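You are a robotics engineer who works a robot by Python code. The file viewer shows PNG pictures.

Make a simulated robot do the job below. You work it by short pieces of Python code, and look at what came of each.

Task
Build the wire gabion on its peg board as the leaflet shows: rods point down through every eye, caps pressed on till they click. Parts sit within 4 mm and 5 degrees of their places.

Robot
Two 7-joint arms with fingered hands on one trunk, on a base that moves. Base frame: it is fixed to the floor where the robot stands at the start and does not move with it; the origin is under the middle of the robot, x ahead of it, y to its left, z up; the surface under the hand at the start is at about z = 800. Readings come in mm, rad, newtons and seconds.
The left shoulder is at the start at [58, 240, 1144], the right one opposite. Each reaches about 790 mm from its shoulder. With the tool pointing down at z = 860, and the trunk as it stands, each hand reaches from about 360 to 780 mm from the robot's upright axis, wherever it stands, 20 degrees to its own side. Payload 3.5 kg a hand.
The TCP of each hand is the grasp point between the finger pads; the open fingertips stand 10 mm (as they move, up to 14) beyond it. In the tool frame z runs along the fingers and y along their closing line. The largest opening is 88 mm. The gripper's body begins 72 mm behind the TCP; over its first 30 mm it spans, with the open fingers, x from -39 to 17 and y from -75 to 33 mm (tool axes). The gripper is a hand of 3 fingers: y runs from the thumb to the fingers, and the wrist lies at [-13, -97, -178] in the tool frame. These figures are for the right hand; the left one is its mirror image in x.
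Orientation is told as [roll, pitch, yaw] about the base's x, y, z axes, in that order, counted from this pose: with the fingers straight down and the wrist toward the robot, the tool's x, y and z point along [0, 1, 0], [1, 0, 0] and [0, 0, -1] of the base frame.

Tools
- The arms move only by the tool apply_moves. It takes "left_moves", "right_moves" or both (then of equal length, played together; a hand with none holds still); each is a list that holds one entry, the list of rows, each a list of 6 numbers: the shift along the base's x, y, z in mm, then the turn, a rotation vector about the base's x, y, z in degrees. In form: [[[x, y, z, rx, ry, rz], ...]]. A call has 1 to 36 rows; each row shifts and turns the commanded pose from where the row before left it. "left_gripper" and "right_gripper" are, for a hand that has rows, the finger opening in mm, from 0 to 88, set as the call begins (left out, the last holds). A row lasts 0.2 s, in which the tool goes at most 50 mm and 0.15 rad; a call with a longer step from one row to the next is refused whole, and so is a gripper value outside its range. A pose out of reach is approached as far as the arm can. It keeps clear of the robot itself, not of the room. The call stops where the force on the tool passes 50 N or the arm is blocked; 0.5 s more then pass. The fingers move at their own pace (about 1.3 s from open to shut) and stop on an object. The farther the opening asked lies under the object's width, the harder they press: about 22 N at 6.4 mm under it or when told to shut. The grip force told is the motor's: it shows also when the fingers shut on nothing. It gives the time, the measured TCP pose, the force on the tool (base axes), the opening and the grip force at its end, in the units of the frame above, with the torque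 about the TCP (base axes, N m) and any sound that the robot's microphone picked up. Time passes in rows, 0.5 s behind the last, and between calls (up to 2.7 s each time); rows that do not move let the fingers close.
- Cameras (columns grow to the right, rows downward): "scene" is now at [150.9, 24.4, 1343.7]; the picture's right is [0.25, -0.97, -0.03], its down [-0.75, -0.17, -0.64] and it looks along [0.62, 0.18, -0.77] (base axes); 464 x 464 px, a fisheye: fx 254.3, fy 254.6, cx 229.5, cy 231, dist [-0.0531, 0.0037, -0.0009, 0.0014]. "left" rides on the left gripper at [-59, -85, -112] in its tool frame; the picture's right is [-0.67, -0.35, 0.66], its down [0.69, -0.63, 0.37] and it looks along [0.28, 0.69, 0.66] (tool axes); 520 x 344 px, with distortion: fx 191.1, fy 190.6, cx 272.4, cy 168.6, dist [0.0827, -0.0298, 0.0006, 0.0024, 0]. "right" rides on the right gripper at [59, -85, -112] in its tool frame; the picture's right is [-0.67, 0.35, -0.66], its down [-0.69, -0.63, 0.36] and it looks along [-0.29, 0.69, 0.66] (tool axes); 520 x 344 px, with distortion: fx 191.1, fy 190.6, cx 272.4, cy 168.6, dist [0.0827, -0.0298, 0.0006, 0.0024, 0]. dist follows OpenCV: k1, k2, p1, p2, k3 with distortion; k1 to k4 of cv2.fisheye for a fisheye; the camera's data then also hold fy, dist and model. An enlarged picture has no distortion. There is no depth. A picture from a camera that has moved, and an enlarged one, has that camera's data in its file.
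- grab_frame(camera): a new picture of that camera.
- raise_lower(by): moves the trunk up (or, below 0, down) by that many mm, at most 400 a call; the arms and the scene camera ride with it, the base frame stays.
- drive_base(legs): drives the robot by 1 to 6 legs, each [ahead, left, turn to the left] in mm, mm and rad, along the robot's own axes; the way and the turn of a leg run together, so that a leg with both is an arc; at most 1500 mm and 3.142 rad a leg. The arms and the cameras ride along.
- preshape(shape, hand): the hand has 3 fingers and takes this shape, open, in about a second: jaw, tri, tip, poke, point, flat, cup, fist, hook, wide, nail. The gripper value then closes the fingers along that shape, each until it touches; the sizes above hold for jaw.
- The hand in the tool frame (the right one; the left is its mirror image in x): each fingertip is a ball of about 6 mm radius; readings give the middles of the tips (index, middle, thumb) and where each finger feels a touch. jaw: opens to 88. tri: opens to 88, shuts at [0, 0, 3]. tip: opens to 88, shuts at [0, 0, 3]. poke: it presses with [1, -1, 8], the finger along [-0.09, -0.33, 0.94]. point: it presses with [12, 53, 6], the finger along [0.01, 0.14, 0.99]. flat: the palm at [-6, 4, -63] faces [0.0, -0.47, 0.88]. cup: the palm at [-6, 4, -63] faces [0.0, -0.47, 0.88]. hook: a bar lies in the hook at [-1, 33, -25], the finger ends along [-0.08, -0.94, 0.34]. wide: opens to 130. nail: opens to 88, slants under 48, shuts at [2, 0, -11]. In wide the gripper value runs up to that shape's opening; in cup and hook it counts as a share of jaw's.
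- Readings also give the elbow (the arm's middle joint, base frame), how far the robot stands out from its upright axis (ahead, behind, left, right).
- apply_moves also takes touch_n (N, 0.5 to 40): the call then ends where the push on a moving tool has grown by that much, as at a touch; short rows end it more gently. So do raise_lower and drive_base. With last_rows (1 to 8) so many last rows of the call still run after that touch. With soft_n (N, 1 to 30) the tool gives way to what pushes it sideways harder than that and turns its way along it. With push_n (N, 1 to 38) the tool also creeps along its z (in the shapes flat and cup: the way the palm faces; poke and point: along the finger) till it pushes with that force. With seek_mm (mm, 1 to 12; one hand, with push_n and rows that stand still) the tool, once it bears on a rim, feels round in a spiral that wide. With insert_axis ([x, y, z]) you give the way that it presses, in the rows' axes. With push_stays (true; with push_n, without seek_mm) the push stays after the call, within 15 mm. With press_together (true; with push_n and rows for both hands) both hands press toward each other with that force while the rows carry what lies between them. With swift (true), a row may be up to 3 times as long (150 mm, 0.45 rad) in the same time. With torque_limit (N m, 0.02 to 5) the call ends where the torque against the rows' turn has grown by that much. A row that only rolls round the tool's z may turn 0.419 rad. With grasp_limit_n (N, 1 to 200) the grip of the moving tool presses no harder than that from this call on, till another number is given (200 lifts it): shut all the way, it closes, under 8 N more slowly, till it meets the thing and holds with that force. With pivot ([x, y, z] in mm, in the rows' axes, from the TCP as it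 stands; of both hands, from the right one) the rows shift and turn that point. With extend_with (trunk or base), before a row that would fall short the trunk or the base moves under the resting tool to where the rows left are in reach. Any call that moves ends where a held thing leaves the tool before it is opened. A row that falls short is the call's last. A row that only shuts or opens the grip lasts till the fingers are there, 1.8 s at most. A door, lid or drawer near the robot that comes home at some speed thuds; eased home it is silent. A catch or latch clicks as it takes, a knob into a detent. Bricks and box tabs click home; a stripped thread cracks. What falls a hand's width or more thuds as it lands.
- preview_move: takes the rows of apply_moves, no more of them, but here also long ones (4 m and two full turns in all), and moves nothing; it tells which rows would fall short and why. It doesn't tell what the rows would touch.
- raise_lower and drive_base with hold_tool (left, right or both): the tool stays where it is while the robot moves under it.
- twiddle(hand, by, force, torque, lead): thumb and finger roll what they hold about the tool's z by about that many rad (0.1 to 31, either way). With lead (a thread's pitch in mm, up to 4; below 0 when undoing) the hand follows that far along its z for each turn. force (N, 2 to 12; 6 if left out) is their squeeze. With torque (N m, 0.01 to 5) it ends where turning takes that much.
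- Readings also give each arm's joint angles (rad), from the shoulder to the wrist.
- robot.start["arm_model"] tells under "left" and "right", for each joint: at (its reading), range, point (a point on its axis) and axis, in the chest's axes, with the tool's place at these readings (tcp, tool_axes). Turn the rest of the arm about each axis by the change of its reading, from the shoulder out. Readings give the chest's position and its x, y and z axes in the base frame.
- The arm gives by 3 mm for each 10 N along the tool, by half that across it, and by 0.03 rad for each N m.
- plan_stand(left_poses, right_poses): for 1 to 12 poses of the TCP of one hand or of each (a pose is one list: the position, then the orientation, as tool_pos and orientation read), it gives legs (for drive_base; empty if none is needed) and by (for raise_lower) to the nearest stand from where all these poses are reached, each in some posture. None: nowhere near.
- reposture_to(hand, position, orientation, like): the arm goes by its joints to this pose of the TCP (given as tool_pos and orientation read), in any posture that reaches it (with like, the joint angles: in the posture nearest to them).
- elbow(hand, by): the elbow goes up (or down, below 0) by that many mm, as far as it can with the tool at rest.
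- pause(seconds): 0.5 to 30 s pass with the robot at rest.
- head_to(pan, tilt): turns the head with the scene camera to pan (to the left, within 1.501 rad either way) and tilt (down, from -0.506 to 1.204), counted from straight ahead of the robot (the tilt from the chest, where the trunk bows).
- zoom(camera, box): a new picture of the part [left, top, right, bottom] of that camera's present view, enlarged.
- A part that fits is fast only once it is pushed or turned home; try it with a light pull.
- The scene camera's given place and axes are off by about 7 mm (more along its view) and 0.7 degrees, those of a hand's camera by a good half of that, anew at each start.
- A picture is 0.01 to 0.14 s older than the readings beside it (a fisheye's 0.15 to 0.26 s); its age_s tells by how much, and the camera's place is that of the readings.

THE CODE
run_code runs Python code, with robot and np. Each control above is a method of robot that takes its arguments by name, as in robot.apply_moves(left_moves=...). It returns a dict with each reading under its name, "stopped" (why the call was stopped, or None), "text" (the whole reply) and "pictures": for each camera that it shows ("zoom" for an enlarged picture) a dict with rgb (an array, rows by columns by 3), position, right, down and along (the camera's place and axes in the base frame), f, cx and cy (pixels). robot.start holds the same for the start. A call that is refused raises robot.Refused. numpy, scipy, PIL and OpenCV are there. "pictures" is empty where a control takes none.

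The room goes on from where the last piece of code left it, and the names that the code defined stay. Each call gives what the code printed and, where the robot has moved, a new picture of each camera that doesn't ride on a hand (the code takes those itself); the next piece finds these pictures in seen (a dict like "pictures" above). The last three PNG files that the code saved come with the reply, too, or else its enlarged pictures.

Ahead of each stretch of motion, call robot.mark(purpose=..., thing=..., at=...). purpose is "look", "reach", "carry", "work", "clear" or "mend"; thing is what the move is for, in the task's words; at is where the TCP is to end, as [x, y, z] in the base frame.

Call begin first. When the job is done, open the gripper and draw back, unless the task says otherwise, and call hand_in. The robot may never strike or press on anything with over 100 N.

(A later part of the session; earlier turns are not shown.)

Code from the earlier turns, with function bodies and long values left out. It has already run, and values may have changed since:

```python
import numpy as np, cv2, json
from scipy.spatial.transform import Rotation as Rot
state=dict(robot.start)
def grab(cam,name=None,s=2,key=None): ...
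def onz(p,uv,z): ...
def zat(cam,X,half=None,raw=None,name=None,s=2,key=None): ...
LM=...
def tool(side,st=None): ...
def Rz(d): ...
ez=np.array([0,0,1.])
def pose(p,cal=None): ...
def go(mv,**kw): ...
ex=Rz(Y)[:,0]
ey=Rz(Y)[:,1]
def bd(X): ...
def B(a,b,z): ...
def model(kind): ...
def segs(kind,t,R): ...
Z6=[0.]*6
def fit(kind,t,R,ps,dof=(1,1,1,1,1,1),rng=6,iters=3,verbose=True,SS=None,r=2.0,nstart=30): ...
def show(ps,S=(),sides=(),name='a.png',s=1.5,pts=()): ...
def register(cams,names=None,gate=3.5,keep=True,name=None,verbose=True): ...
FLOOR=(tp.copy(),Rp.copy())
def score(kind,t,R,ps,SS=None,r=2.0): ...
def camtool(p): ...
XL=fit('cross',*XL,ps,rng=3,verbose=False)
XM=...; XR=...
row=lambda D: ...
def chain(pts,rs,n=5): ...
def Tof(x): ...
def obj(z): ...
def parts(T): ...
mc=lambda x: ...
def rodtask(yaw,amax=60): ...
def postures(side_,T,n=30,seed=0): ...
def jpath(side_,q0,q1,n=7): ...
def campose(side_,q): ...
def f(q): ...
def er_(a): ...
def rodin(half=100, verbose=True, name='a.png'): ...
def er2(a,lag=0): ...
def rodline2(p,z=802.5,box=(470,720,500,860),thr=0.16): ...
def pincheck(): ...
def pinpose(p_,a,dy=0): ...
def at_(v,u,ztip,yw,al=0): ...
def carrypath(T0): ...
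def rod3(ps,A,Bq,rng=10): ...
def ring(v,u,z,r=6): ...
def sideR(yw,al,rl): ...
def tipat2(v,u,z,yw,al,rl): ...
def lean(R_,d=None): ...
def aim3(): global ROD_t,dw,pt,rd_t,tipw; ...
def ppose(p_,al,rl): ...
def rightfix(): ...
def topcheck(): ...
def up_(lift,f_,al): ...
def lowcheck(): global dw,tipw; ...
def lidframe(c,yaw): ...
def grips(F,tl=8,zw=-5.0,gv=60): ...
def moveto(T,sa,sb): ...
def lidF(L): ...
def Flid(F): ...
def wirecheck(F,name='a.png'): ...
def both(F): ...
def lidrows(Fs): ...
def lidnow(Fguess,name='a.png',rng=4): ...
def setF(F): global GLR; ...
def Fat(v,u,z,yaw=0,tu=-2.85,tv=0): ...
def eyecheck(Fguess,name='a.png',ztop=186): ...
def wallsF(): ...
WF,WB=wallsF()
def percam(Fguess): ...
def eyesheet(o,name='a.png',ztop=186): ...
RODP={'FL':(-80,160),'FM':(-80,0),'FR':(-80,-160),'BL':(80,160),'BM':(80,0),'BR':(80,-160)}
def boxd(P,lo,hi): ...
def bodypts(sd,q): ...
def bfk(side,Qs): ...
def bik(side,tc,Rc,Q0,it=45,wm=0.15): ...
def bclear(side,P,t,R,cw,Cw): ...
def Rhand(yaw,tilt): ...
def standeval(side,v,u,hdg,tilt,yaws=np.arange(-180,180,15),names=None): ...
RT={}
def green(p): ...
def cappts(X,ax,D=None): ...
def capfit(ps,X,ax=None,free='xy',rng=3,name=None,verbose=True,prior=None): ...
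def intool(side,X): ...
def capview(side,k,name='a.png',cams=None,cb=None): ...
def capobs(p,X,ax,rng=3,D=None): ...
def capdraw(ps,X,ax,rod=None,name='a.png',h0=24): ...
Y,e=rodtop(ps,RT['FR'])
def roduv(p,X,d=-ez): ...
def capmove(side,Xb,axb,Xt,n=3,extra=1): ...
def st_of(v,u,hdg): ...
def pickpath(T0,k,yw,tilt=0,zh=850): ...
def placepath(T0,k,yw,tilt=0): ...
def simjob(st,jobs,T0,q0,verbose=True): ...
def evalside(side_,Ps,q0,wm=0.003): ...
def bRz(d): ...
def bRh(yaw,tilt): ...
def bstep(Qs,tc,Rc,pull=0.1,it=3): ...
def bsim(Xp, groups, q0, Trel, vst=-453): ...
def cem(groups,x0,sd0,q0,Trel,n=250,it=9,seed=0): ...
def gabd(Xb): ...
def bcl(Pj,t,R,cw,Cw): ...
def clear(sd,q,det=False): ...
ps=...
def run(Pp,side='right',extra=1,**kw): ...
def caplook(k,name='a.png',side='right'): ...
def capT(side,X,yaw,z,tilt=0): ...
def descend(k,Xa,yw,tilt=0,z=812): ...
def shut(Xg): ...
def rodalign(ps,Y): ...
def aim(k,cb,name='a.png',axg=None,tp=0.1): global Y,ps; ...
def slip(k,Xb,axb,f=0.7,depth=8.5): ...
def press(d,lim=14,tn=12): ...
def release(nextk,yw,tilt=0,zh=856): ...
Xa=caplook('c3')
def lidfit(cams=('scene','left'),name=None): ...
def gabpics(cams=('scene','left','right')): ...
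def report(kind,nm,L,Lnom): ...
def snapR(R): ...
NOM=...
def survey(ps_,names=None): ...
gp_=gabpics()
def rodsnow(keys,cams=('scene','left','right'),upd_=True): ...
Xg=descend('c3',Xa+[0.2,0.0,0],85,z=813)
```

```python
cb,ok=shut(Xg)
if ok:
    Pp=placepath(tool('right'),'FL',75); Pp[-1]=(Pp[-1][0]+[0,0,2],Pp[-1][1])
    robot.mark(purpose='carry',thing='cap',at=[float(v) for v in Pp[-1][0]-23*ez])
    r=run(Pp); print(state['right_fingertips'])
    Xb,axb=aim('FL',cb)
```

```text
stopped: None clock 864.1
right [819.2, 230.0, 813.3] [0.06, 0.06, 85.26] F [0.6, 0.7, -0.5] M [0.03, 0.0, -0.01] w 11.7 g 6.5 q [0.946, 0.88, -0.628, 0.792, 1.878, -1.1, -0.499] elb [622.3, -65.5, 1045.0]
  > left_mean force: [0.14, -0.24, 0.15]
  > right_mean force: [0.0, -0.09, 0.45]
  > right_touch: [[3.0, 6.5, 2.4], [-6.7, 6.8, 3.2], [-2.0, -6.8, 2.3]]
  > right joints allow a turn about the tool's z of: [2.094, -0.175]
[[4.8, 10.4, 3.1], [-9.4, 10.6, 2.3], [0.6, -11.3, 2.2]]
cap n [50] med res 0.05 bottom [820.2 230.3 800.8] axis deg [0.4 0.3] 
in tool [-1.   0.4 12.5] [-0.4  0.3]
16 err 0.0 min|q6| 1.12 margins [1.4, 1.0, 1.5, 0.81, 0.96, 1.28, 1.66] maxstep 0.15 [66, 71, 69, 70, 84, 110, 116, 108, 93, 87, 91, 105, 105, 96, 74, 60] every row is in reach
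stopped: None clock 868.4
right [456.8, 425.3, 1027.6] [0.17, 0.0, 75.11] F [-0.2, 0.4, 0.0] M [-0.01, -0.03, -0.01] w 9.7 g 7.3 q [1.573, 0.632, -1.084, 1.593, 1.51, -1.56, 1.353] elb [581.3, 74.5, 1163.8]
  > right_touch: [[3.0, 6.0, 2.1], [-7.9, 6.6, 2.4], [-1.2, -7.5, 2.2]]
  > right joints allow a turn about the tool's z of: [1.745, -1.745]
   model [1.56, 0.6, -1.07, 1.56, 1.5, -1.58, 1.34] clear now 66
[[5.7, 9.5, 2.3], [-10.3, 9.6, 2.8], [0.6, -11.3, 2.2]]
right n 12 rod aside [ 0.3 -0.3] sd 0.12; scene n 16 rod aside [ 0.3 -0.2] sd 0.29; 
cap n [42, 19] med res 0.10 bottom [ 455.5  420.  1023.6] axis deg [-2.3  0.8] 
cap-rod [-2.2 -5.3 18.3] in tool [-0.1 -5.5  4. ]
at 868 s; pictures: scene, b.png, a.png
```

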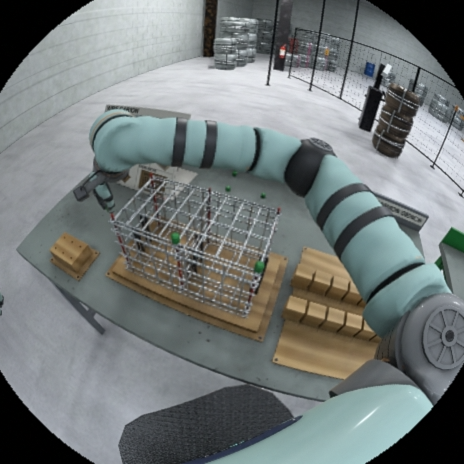

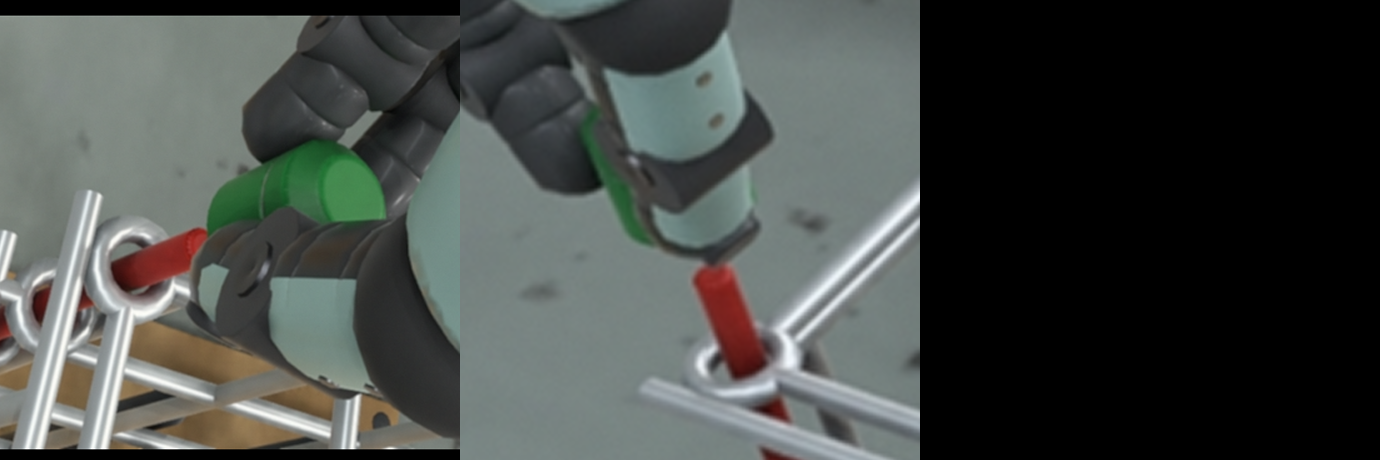

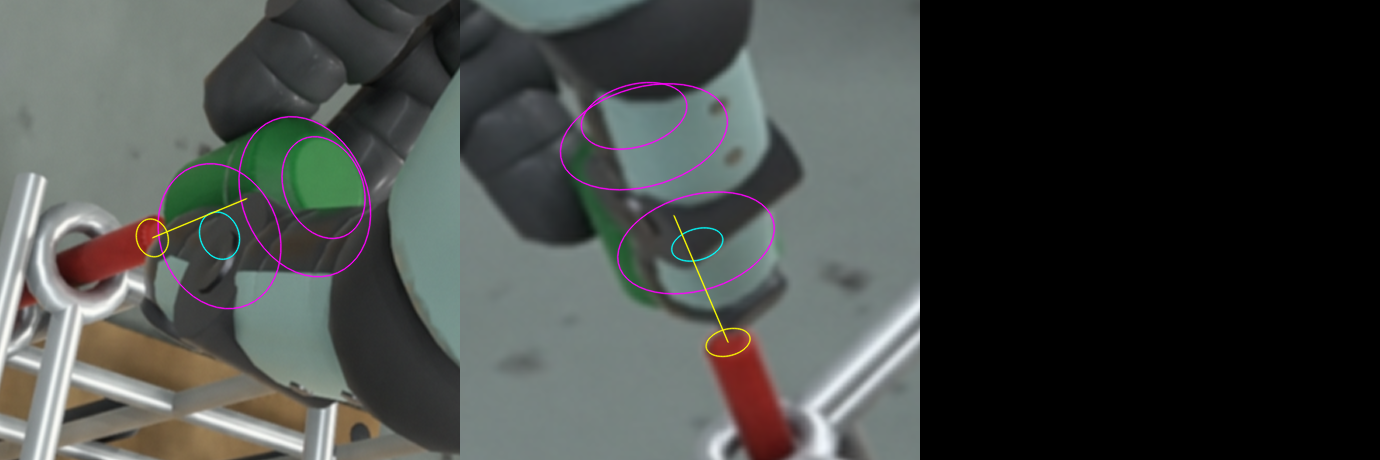

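```python
def aim(k,cb,name='a.png',axg=None,tp=0.15,cams=('right','scene')):
    global Y,ps
    register(list(cams),verbose=False); ps,Xc=capview('right',k,cb=cb,cams=list(cams),name='b.png')
    tc_,Rc_=camtool(ps[0]); Xc=tc_+Rc_@cb
    Y=RT[k].copy(); pa=rodalign(ps,Y)
    Xb,axb,_=capfit(pa,Xc,axg,free='xyzt',rng=2,prior=[0.05,0.05,1.0,tp,tp]); cbn=Rc_.T@(Xb-tc_); print('cap-rod',(Xb-Y).round(1),'in tool',cbn.round(1),'cam-vs-reading',(tc_-tool('right')[0]).round(1))
    for p in ps:
        uv=roduv(p,Y)
        if uv is not None: print(p['cam'],'rod top at',(onz(p,uv[None],Y[2])[0]-Y)[:2].round(1),end='; ')
    capdraw(pa,Xb,axb,Y,name=name,h0=24); return Xb,axb
Xb,axb=aim('FL',np.array([-1.5,0.3,12.8]),cams=('right','scene','left'))
```

```text
right n 12 rod aside [ 0.3 -0.3] sd 0.12; scene n 15 rod aside [ 0.3 -0.2] sd 0.28; left no rod; 
cap n [42, 17, 0] med res 0.10 bottom [ 455.4  419.9 1024.3] axis deg [-4.6 -1.2] 
cap-rod [-2.3 -5.5 19. ] in tool [ 0.4 -4.1  4.2] cam-vs-reading [ 0.1 -1.6  0.9]
right rod top at [-0.7 -1.2]; scene rod top at [-0.1 -0.7];
at 868 s; pictures: b.png, a.png
```

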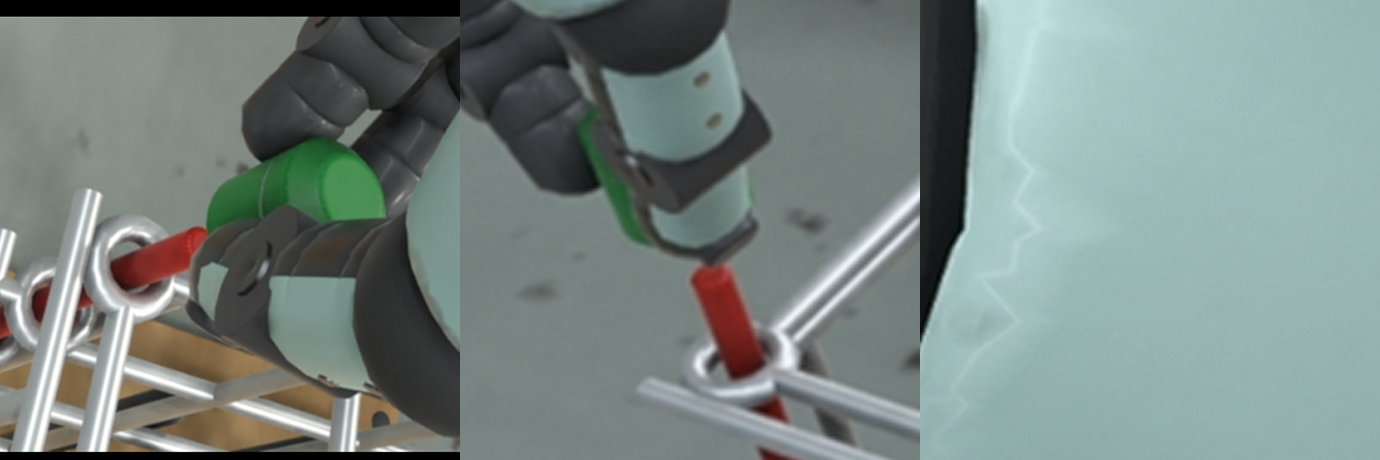

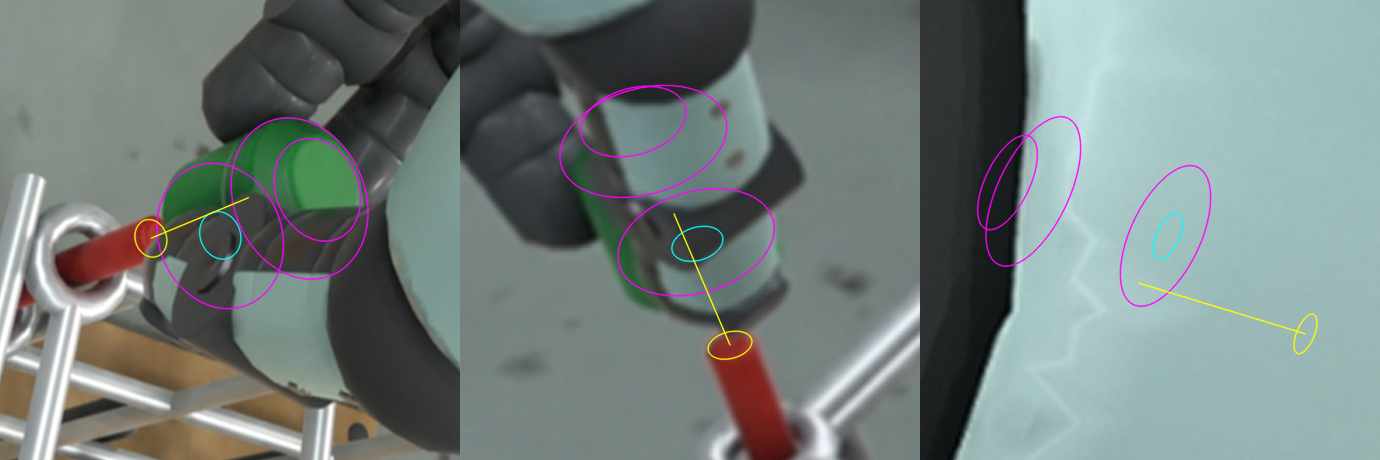

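```python
def aim(k,cb,name='a.png',axg=None,tp=0.15,cams=('right','scene'),use=None):
    global Y,ps
    register(list(cams),verbose=False); ps,Xc=capview('right',k,cb=cb,cams=list(cams),name='b.png')
    tc_,Rc_=camtool(ps[0]); Xc=tc_+Rc_@cb
    Y=RT[k].copy(); pa=rodalign(ps,Y)
    Xb,axb,_=capfit(pa[:use],Xc,axg,free='xyt',rng=2,prior=[0.02,0.02,100,tp,tp]); cbn=Rc_.T@(Xb-tc_); print('cap-rod',(Xb-Y).round(1),'in tool',cbn.round(1),'cam-vs-reading',(tc_-tool('right')[0]).round(1))
    for p in ps:
        uv=roduv(p,Y)
        if uv is not None: print(p['cam'],'rod top at',(onz(p,uv[None],Y[2])[0]-Y)[:2].round(1),end='; ')
    capdraw(pa,Xb,axb,Y,name=name,h0=24); return Xb,axb
Xb,axb=aim('FL',np.array([-1.5,0.3,12.8]),use=1)
Xb,axb=aim('FL',np.array([-1.5,0.3,12.8]),name='c.png')
```

```text
right n 12 rod aside [ 0.3 -0.3] sd 0.12; scene n 15 rod aside [ 0.3 -0.2] sd 0.28; 
cap n [46] med res 0.15 bottom [ 460.3  425.5 1015.7] axis deg [-0.2  0.9] 
cap-rod [ 2.7  0.1 10.4] in tool [-3.   2.6 12.8] cam-vs-reading [ 0.  -1.5  0.9]
right rod top at [-0.7 -1.2]; scene rod top at [-0.1 -0.7]; right n 12 rod aside [ 0.3 -0.3] sd 0.13; scene n 16 rod aside [ 0.3 -0.2] sd 0.29; 
cap n [45, 8] med res 0.06 bottom [ 459.4  424.1 1015.8] axis deg [6.  8.7] 
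cap-rod [ 1.8 -1.2 10.5] in tool [-2.4  1.1 12.7] cam-vs-reading [ 0.  -1.5  0.9]
right rod top at [-0.7 -1.2]; scene rod top at [-0.1 -0.8];
at 868 s; pictures: a.png, b.png, c.png
```

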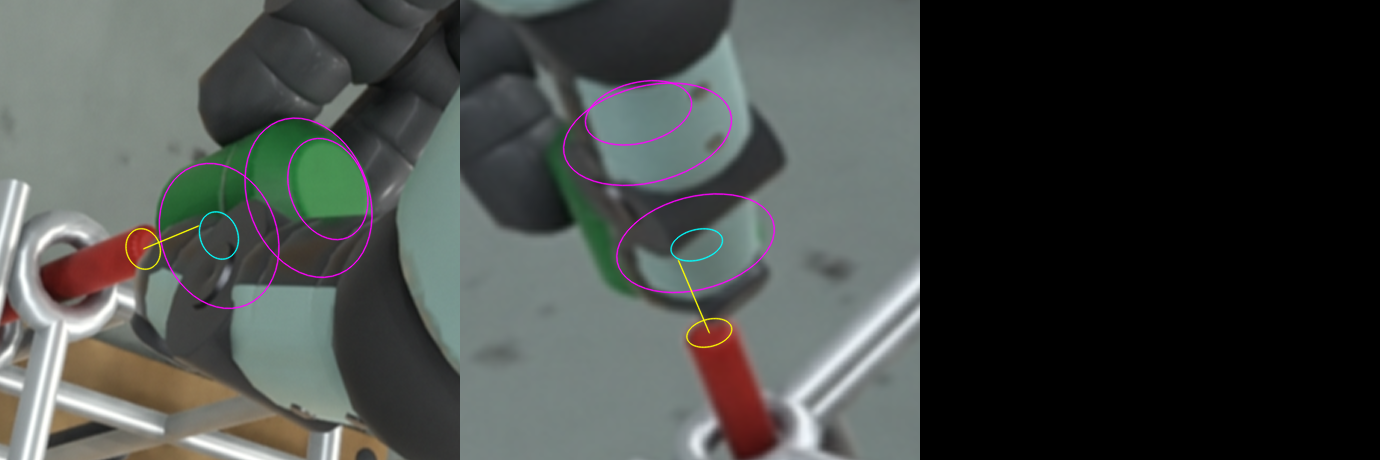

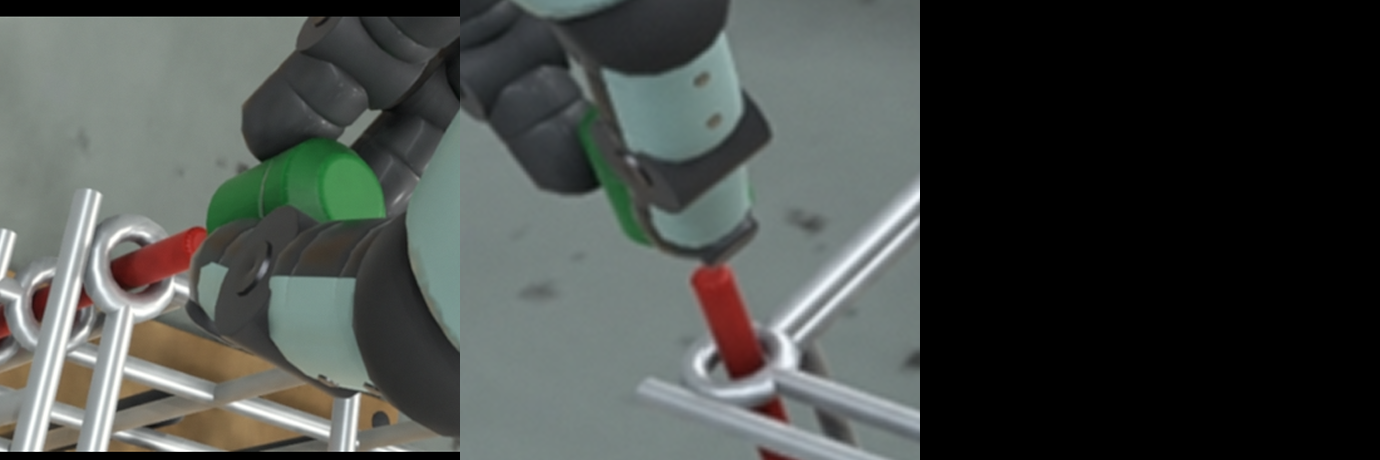

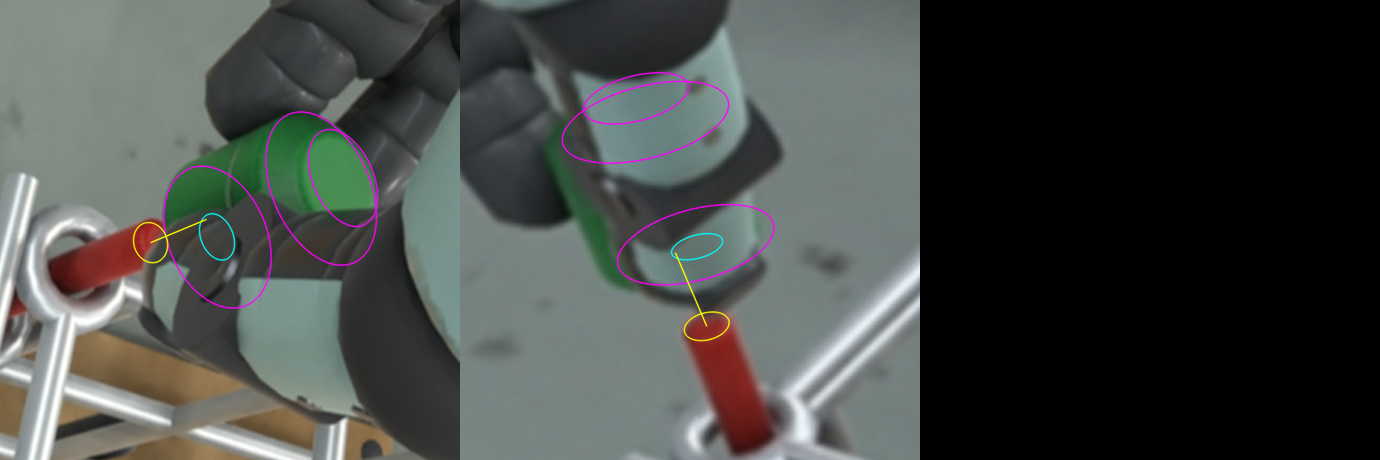

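```python
Xb=RT['FL']+[1.4,-0.6,13.0]; axb=ez.copy()
cb=slip('FL',Xb,axb)
Xb,axb=aim('FL',np.array([-2.2,0.4,9.8]),use=1)
```

```text
stopped: None clock 870.4
right [455.1, 425.1, 1008.1] [0.17, 0.0, 75.11] F [0.6, -0.1, 1.4] M [0.0, -0.01, -0.03] w 9.8 g 6.9 q [1.538, 0.62, -1.1, 1.599, 1.459, -1.532, 1.356] elb [579.2, 74.5, 1149.4]
  > right_touch: [[2.4, 6.0, 2.8], [-8.6, 6.5, 2.3], [-1.0, -7.0, 2.7]]
  > right joints allow a turn about the tool's z of: [1.745, -1.745]
[[5.7, 9.5, 2.3], [-10.3, 9.6, 2.8], [0.6, -11.3, 2.2]]
right no rod; scene n 4 rod aside [-0.4  0.3] sd 0.06; 
cap n [45] med res 0.06 bottom [457.2 424.1 996.6] axis deg [-1.7  0.3] 
cap-rod [-0.4 -1.2 -8.7] in tool [-2.4  0.3  9.8] cam-vs-reading [-0.2 -0.6 -1.7]
at 870 s; pictures: scene, b.png, a.png
```

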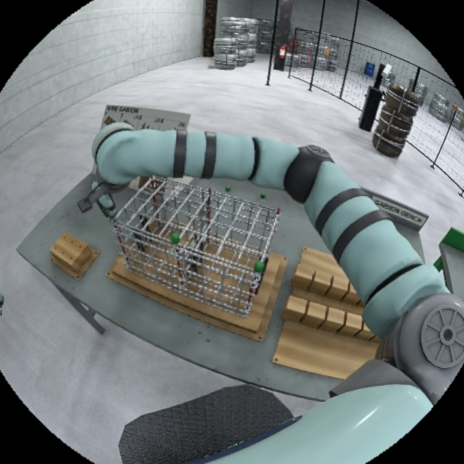

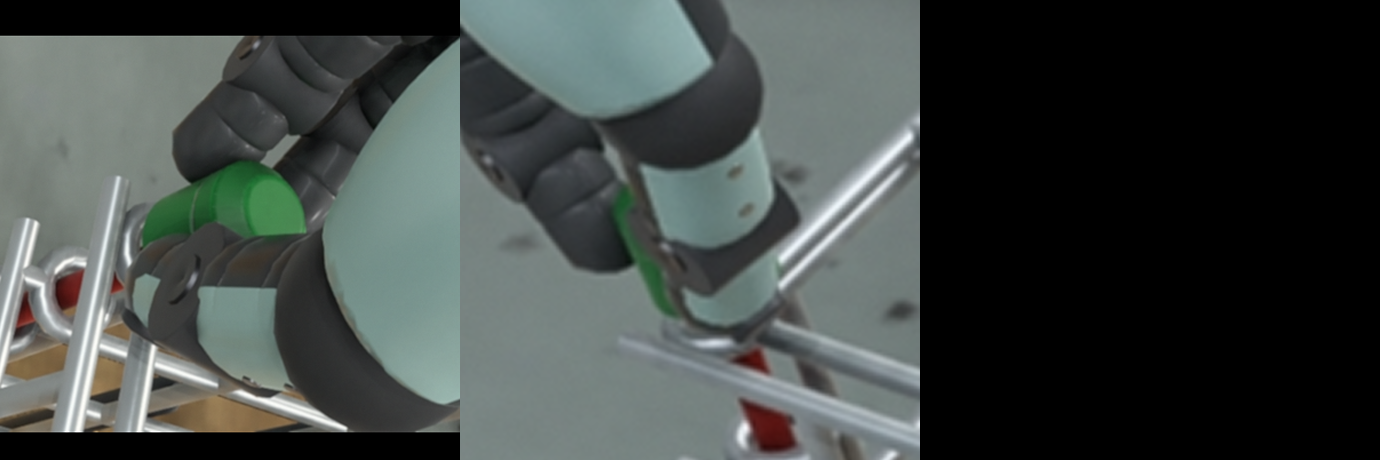

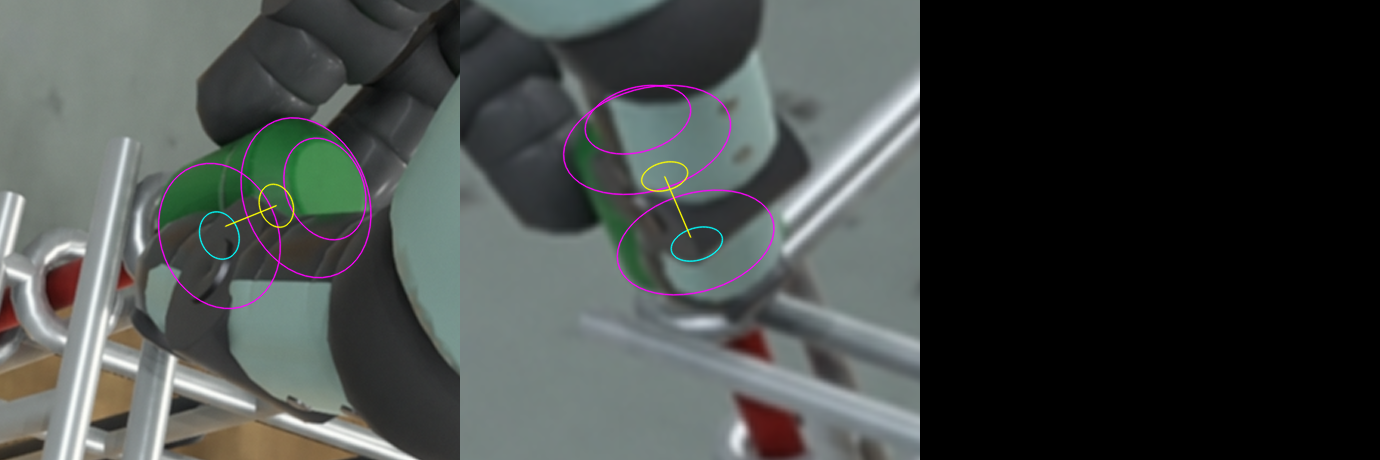

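```python
t_,R_=tool('right')
r=go({'right_moves':[[Z6]+[row(-1.3*ex+0.15*ey)]*4+[Z6]]},touch_n=6,grasp_limit_n=14,right_gripper=0); print((tool('right')[0]-t_).round(1))
RT['FL']=B(-81,160,185.8)
Xb,axb=aim('FL',np.array([-2.2,0.4,9.8]),use=1); print(bd(Xb).round(1))
F=lidfit(('scene',))
for k in('FM','FR'):
    X=B(*RODP[k],175.4); Xf_,axf_,_=capfit([zat('scene',X)],X,free='xy',rng=4,verbose=False); print(k,(bd(Xf_)-[*RODP[k],0]).round(1))
rodsnow(['BL','BM','BR'],cams=('scene',))
```

```text
stopped: None clock 871.8
right [450.1, 425.0, 1006.9] [0.06, 0.0, 75.11] F [0.7, -0.3, 1.5] M [0.01, 0.0, 0.01] w 8.7 g 10.0 q [1.539, 0.614, -1.103, 1.607, 1.456, -1.539, 1.372] elb [579.3, 78.2, 1150.6]
  > right_touch: [[2.2, 6.4, 2.2], [-8.2, 8.1, 2.5], [-0.9, -6.7, 1.0]]
  > right joints allow a turn about the tool's z of: [1.745, -1.745]
[-5.  -0.1 -1.2]
right n 3 rod aside [ 1.1 -1.2] sd 0.11; scene n 4 rod aside [ 1.8 -1.1] sd 0.08; 
cap n [41] med res 0.15 bottom [453.1 425.6 997. ] axis deg [-0.6  0.7] 
cap-rod [ 0.5  0.2 -8.3] in tool [-1.9  2.3  9.8] cam-vs-reading [ 0.6 -1.1 -0.1]
[-80.5 160.2 177.5]
lid [  2.2  -0.9 171.7] [-0.1, 0.2, 0.24] score 0.29 5
FM [  4.6  -1.  175.4]
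FR [  4.4  -1.2 175.4]
BL [('scene', [-7.2, -7.0])]
BM [('scene', [2.8, 0.5])]
BR [('scene', [4.4, 0.6])]
at 872 s; pictures: scene, b.png, a.png
```

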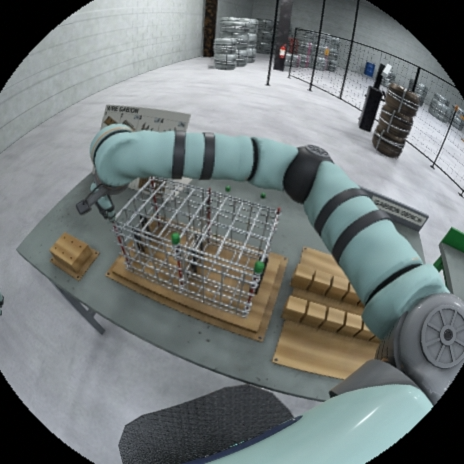

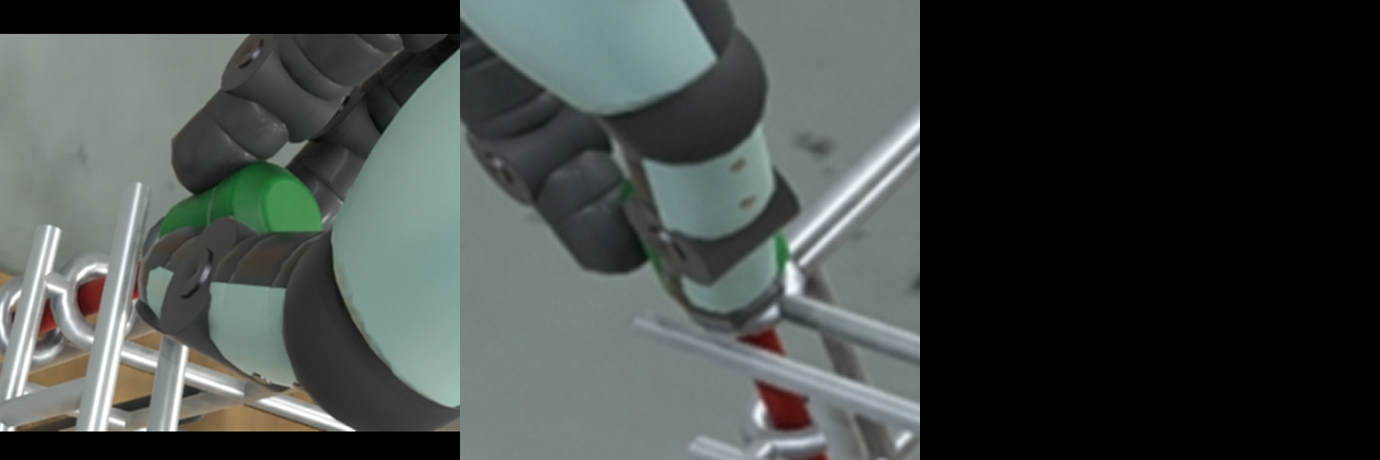

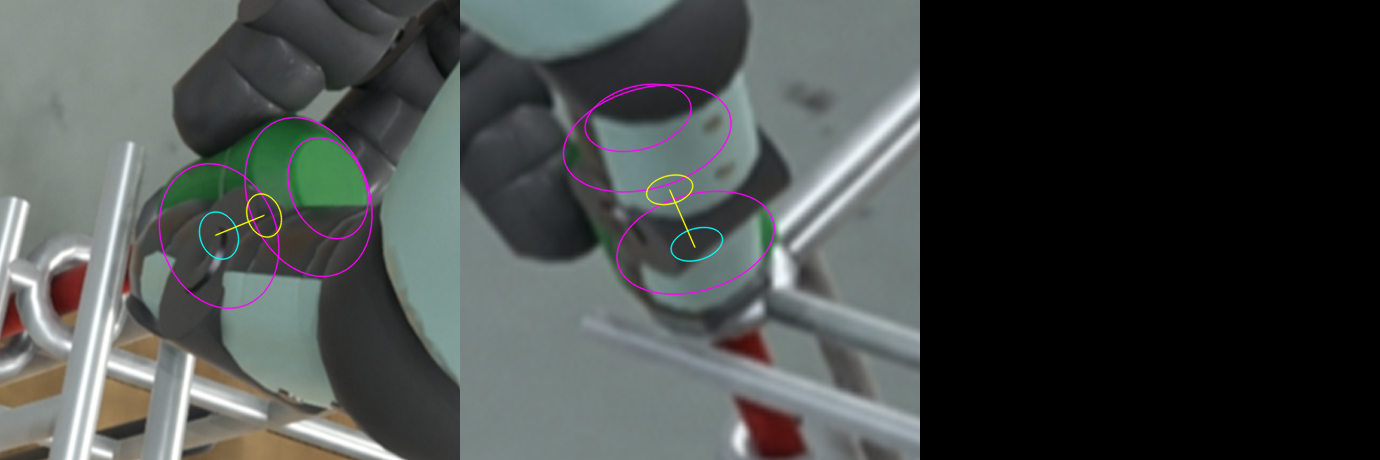

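```python
RT['BL']=B(82.6,161.2,185.8); RT['FL']=B(-79.5,159.3,185.8)
ok=press(7.5); print(ok)
Xb,axb=aim('FL',np.array([-2.2,0.4,8.0]),use=1); print(bd(Xb).round(1))
```

```text
stopped: None clock 873.6
right [449.0, 424.9, 1003.6] [0.06, -0.11, 75.06] F [0.5, 0.3, 9.8] M [0.03, -0.05, 0.0] w 9.3 g 14.6 q [1.532, 0.609, -1.105, 1.6, 1.442, -1.529, 1.368] elb [580.5, 74.4, 1146.9]
  > right_touch: [[1.9, 4.2, 2.3], [-8.5, 6.8, 3.0], [-0.4, -6.6, 1.4]]
  > right joints allow a turn about the tool's z of: [1.745, -1.745]
  > heard: snap
[[5.1, 5.9, 2.3], [-9.6, 9.7, 1.3], [-0.3, -9.4, 2.1]] down [-1.1 -0.1 -3.3]
True
right n 3 rod aside [-0.2  0.2] sd 0.11; scene n 3 rod aside [-0.3  0.2] sd 0.04; 
cap n [37] med res 0.11 bottom [454.1 424.1 995.4] axis deg [-0.3  1.1] 
cap-rod [-0.1 -0.7 -9.9] in tool [-4.4  0.6  8. ] cam-vs-reading [ 0.8 -0.3 -0.2]
[-79.7 158.6 175.9]
at 874 s; pictures: scene, b.png, a.png
```

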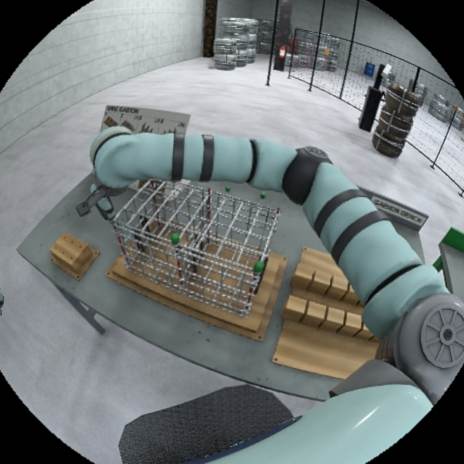

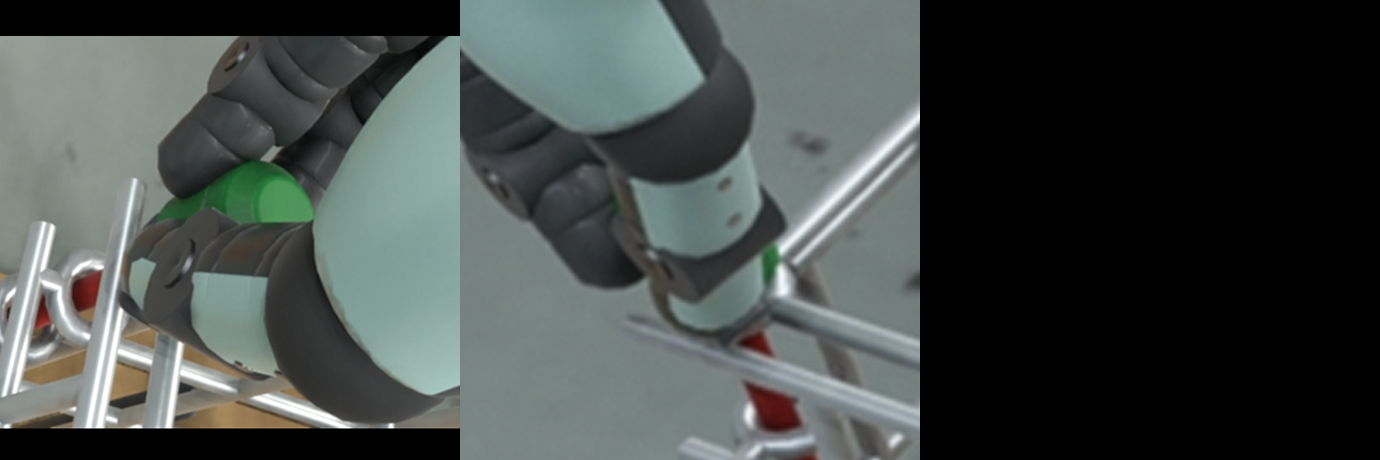

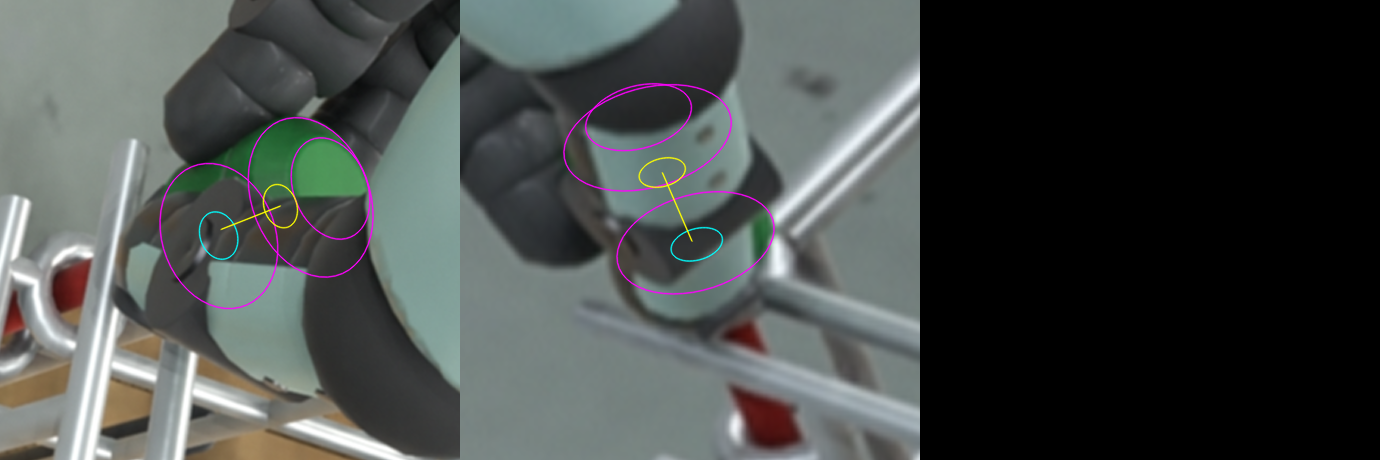

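```python
def release(nextk,yw,tilt=0,zh=860):
    t_,R_=tool('right'); robot.mark(purpose='clear',thing='cap',at=[float(v) for v in t_*[1,1,0]+[0,0,1045]])
    go({'right_moves':[[row([0,0,5.0])]]})
    t_,R_=tool('right'); P0=[(t_+[0,0,h],R_) for h in(1.5,14,36)]; Pp=P0+pickpath((t_+[0,0,36],R_),nextk,yw,tilt,zh)
    print([bd(p[0]).round(0).tolist() for p in Pp[:6]])
    robot.mark(purpose='reach',thing='cap',at=[float(v) for v in capT('right',LM[nextk],yw,812,tilt)[0]])
    return Pp
Pp=release('c2',30)
r=run(Pp,right_gripper=26)
Xa=caplook('c2')
def capsnow(keys,cams=('scene',)):
    for k in keys:
        X=B(*RODP[k],175.4); ps_=[zat(c,X) for c in cams]; ps_=[p for p in ps_ if p is not None]; Xf_,axf_,_=capfit(ps_,X,free='xy' if len(ps_)==1 else 'xyz',rng=4.5,verbose=False); print(k,(bd(Xf_)-[*RODP[k],0]).round(1),end='; ')
    print()
register(['scene'],verbose=False); capsnow(['FL','FM','FR']); F=lidfit(('scene',)); rodsnow(['BL','BM','BR'],cams=('scene',),upd_=False)
```

```text
stopped: None clock 874.2
right [449.6, 424.6, 1005.3] [0.06, 0.11, 75.17] F [0.2, 1.1, 1.7] M [0.02, 0.04, -0.02] w 9.2 g 13.7 q [1.536, 0.613, -1.105, 1.606, 1.45, -1.536, 1.372] elb [579.5, 77.5, 1150.9]
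  > right_touch: [[2.3, 5.3, 2.2], [-7.8, 7.8, 3.2], [-0.6, -6.6, 0.5]]
  > right joints allow a turn about the tool's z of: [1.745, -1.745]
[[-84.0, 159.0, 187.0], [-84.0, 159.0, 200.0], [-84.0, 159.0, 222.0], [-66.0, 150.0, 223.0], [-31.0, 131.0, 224.0], [4.0, 111.0, 226.0]]
19 err 0.1 min|q6| 0.93 margins [1.37, 1.0, 1.46, 0.59, 1.29, 1.26, 1.61] maxstep 0.15 [39, 51, 73, 75, 89, 95, 97, 86, 83, 90, 102, 111, 101, 99, 108, 104, 94, 72, 60] every row is in reach
stopped: None clock 879.1
right [909.7, 226.6, 857.9] [-0.23, -0.17, 29.62] F [-0.4, -0.4, 0.4] M [-0.03, 0.03, -0.04] w 26.8 g 0.1 q [1.176, 0.89, -0.953, 0.656, 1.335, -0.953, 0.737] elb [623.7, -29.9, 1090.3]
  > right joints allow a turn about the tool's z of: [0.524, -0.175]
   model [1.19, 0.88, -1.0, 0.62, 1.38, -0.93, 0.71] clear now 61
cap n [88] med res 0.05 bottom [911.4 225.2 800. ] axis deg [-0.  0.] 
cap n [88] med res 0.05 bottom [912.2 225.2 798.8] axis deg [ 0. -0.] 
vs LM [ 0.3  1.8 -0. ] in tool [-1.8  0.7 57.9]
FL [  2.3  -2.1 175.4]; FM [  3.7  -1.  175.4]; FR [  4.5  -1.  175.4]; 
lid [  1.9  -0.6 171.5] [-0.1, 0.23, 0.48] score 0.29 5
BL [('scene', [2.6, 1.4])]
BM [('scene', [2.7, 0.6])]
BR [('scene', [4.3, 0.8])]
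at 879 s; pictures: scene, a.png
```

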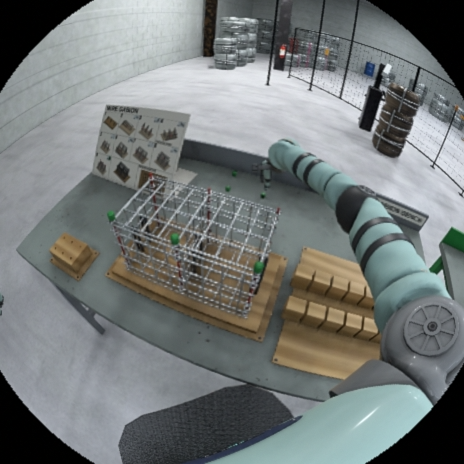

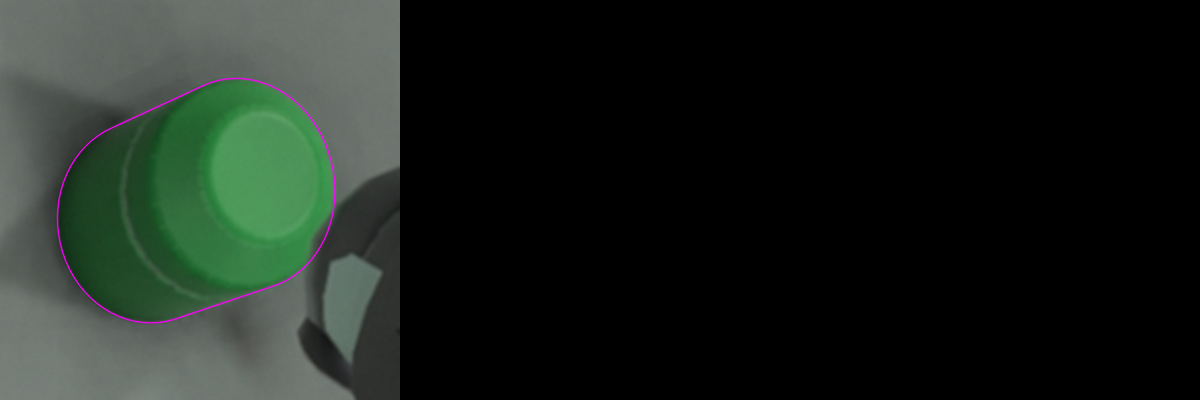

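```python
RT['BR']=B(84.0,-159.2,185.8); RT['BM']=B(82.7,0.6,185.8)
Xg=descend('c2',Xa+[0.3,0.0,0],30,z=813)
```

```text
5 err 0.1 min|q6| 0.78 margins [1.76, 1.1, 1.61, 0.25, 1.48, 1.94, 2.3] maxstep 0.09 [52, 45, 37, 28, 21] every row is in reach
stopped: None clock 880.6
right [912.3, 226.0, 813.5] [-0.17, -0.11, 30.25] F [-0.4, 0.2, 0.6] M [-0.01, 0.0, -0.01] w 26.8 g 0.1 q [1.182, 0.75, -0.965, 0.386, 1.384, -0.799, 0.522] elb [607.3, 2.5, 1072.5]
  > right joints allow a turn about the tool's z of: [0.349, 0.0]
   model [1.2, 0.7, -0.92, 0.28, 1.38, -0.78, 0.45] clear now 31
cap n [72] med res 0.05 bottom [911.8 225.5 800. ] axis deg [-0. -0.] 
cap n [72] med res 0.05 bottom [912.2 225.5 799.5] axis deg [0. 0.] 
vs LM [ 0.1  0.2 -0. ] in tool [-0.2 -0.7 13.5]
at 881 s; pictures: scene, a.png, b.png
```

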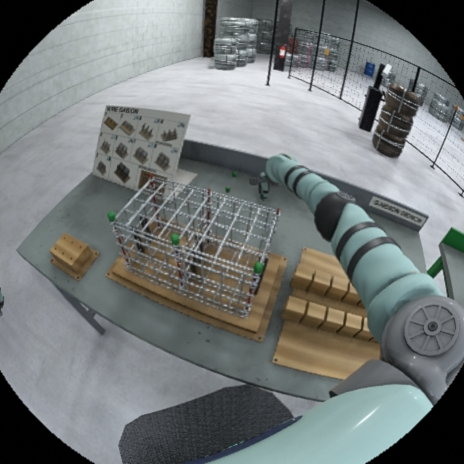

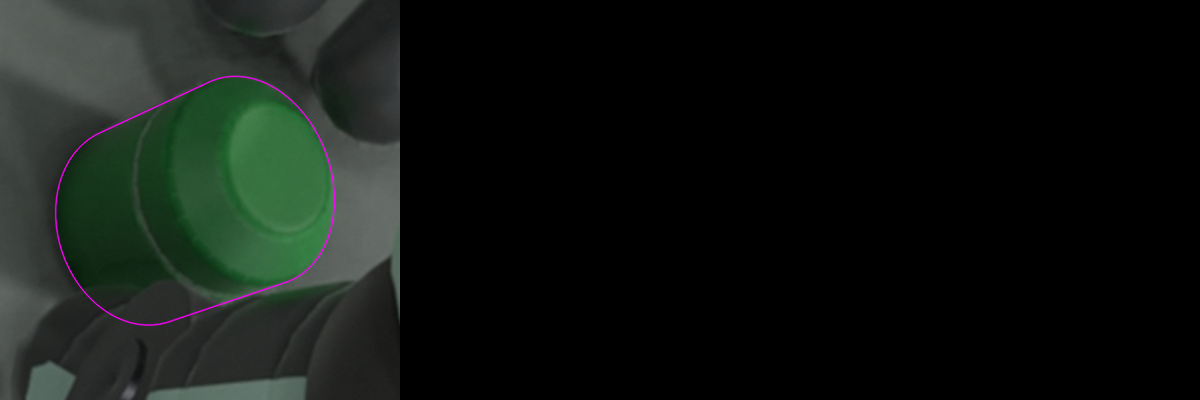

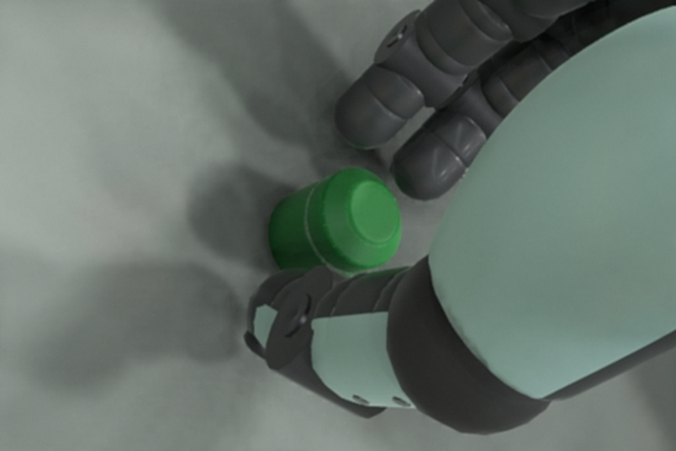

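```python
cb,ok=shut(Xg)
if ok:
    Pp=placepath(tool('right'),'BR',88); Pp[-1]=(Pp[-1][0]+[0,0,2],Pp[-1][1])
    print([bd(p[0]).round(0).tolist() for p in Pp])
    robot.mark(purpose='carry',thing='cap',at=[float(v) for v in Pp[-1][0]-23*ez])
    r=run(Pp); print(state['right_fingertips'])
    Xb,axb=aim('BR',np.array([-2,0.4,11.]))
    pa=rodalign(ps,Y); X2,ax2,_=capfit(pa,Xb,axb,free='xyzt',rng=2,prior=[0.01,0.01,0.02,0.1,0.1]); tc_,Rc_=camtool(ps[0]); print('free z',(X2-Y).round(1),(Rc_.T@(X2-tc_)).round(1)); capdraw(pa,X2,ax2,Y,name='c.png')
```

```text
stopped: None clock 882.6
right [909.4, 226.0, 814.4] [-0.17, -0.23, 30.25] F [-0.8, 0.1, 0.0] M [-0.03, -0.01, 0.03] w 10.0 g 5.3 q [1.171, 0.77, -0.974, 0.436, 1.368, -0.808, 0.567] elb [610.8, -2.6, 1069.4]
  > left_mean force: [-0.05, 0.0, -0.12]
  > right_mean force: [-0.01, 0.05, 0.34]
  > right_touch: [[2.8, 4.6, 3.0], [-6.9, 5.8, 3.0], [-0.9, -9.0, 2.3]]
  > right joints allow a turn about the tool's z of: [0.349, 0.0]
[[4.8, 8.9, 3.2], [-10.5, 9.2, 2.0], [0.3, -13.0, 2.3]]
cap n [48] med res 0.10 bottom [911.8 224.5 800.5] axis deg [0.6 0.2] 
in tool [-2.5  1.3 13.9] [-0.3  0.9]
[[354.0, -79.0, 15.0], [350.0, -79.0, 55.0], [337.0, -83.0, 90.0], [312.0, -90.0, 119.0], [283.0, -99.0, 146.0], [254.0, -108.0, 173.0], [225.0, -117.0, 200.0], [198.0, -125.0, 225.0], [178.0, -131.0, 237.0], [165.0, -135.0, 237.0], [153.0, -139.0, 237.0], [140.0, -142.0, 237.0], [128.0, -146.0, 236.0], [115.0, -150.0, 235.0], [96.0, -155.0, 222.0], [82.0, -159.0, 209.0]]
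16 err 0.0 min|q6| 0.87 margins [1.78, 0.76, 1.58, 0.42, 0.74, 1.53, 1.9] maxstep 0.23 [44, 69, 90, 104, 97, 97, 105, 109, 109, 104, 100, 95, 92, 88, 73, 60] every row is in reach
stopped: None clock 886.4
right [641.1, 122.5, 1028.8] [0.29, 0.17, 88.18] F [0.2, 0.2, -0.1] M [0.01, 0.05, -0.02] w 9.1 g 6.9 q [0.913, 1.817, -0.742, 2.098, 2.093, -0.955, 0.202] elb [603.5, -259.4, 1233.4]
  > right_touch: [[3.0, 5.2, 2.1], [-7.5, 5.9, 3.2], [0.0, -8.0, 1.6]]
  > right joints allow a turn about the tool's z of: [1.745, -1.222]
   model [0.95, 1.81, -0.79, 2.09, 2.07, -0.95, 0.21] clear now 64
[[5.0, 8.1, 3.1], [-8.7, 9.4, 3.5], [0.3, -12.1, 1.8]]
right n 18 rod aside [-0.2  0.1] sd 0.16; scene n 11 rod aside [ 0.  -0.3] sd 0.03; 
cap n [47, 52] med res 0.30 bottom [ 643.2  120.3 1017.4] axis deg [-0.  -0.1] 
cap-rod [-2.3 -1.9 12.1] in tool [-1.3 -0.7 11. ] cam-vs-reading [ 0.9 -1.4 -0.4]
right rod top at [-3.1 -4. ]; scene rod top at [-1.9 -0.6]; right n 18 rod aside [-0.2  0.1] sd 0.16; scene n 11 rod aside [ 0.  -0.3] sd 0.03; 
cap n [47, 60] med res 0.08 bottom [ 643.7  121.4 1016. ] axis deg [ 3.6 -1.7] 
free z [-1.7 -0.8 10.7] [-1.8  0.4 12.4]
at 886 s; pictures: scene, b.png, a.png, c.png
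```

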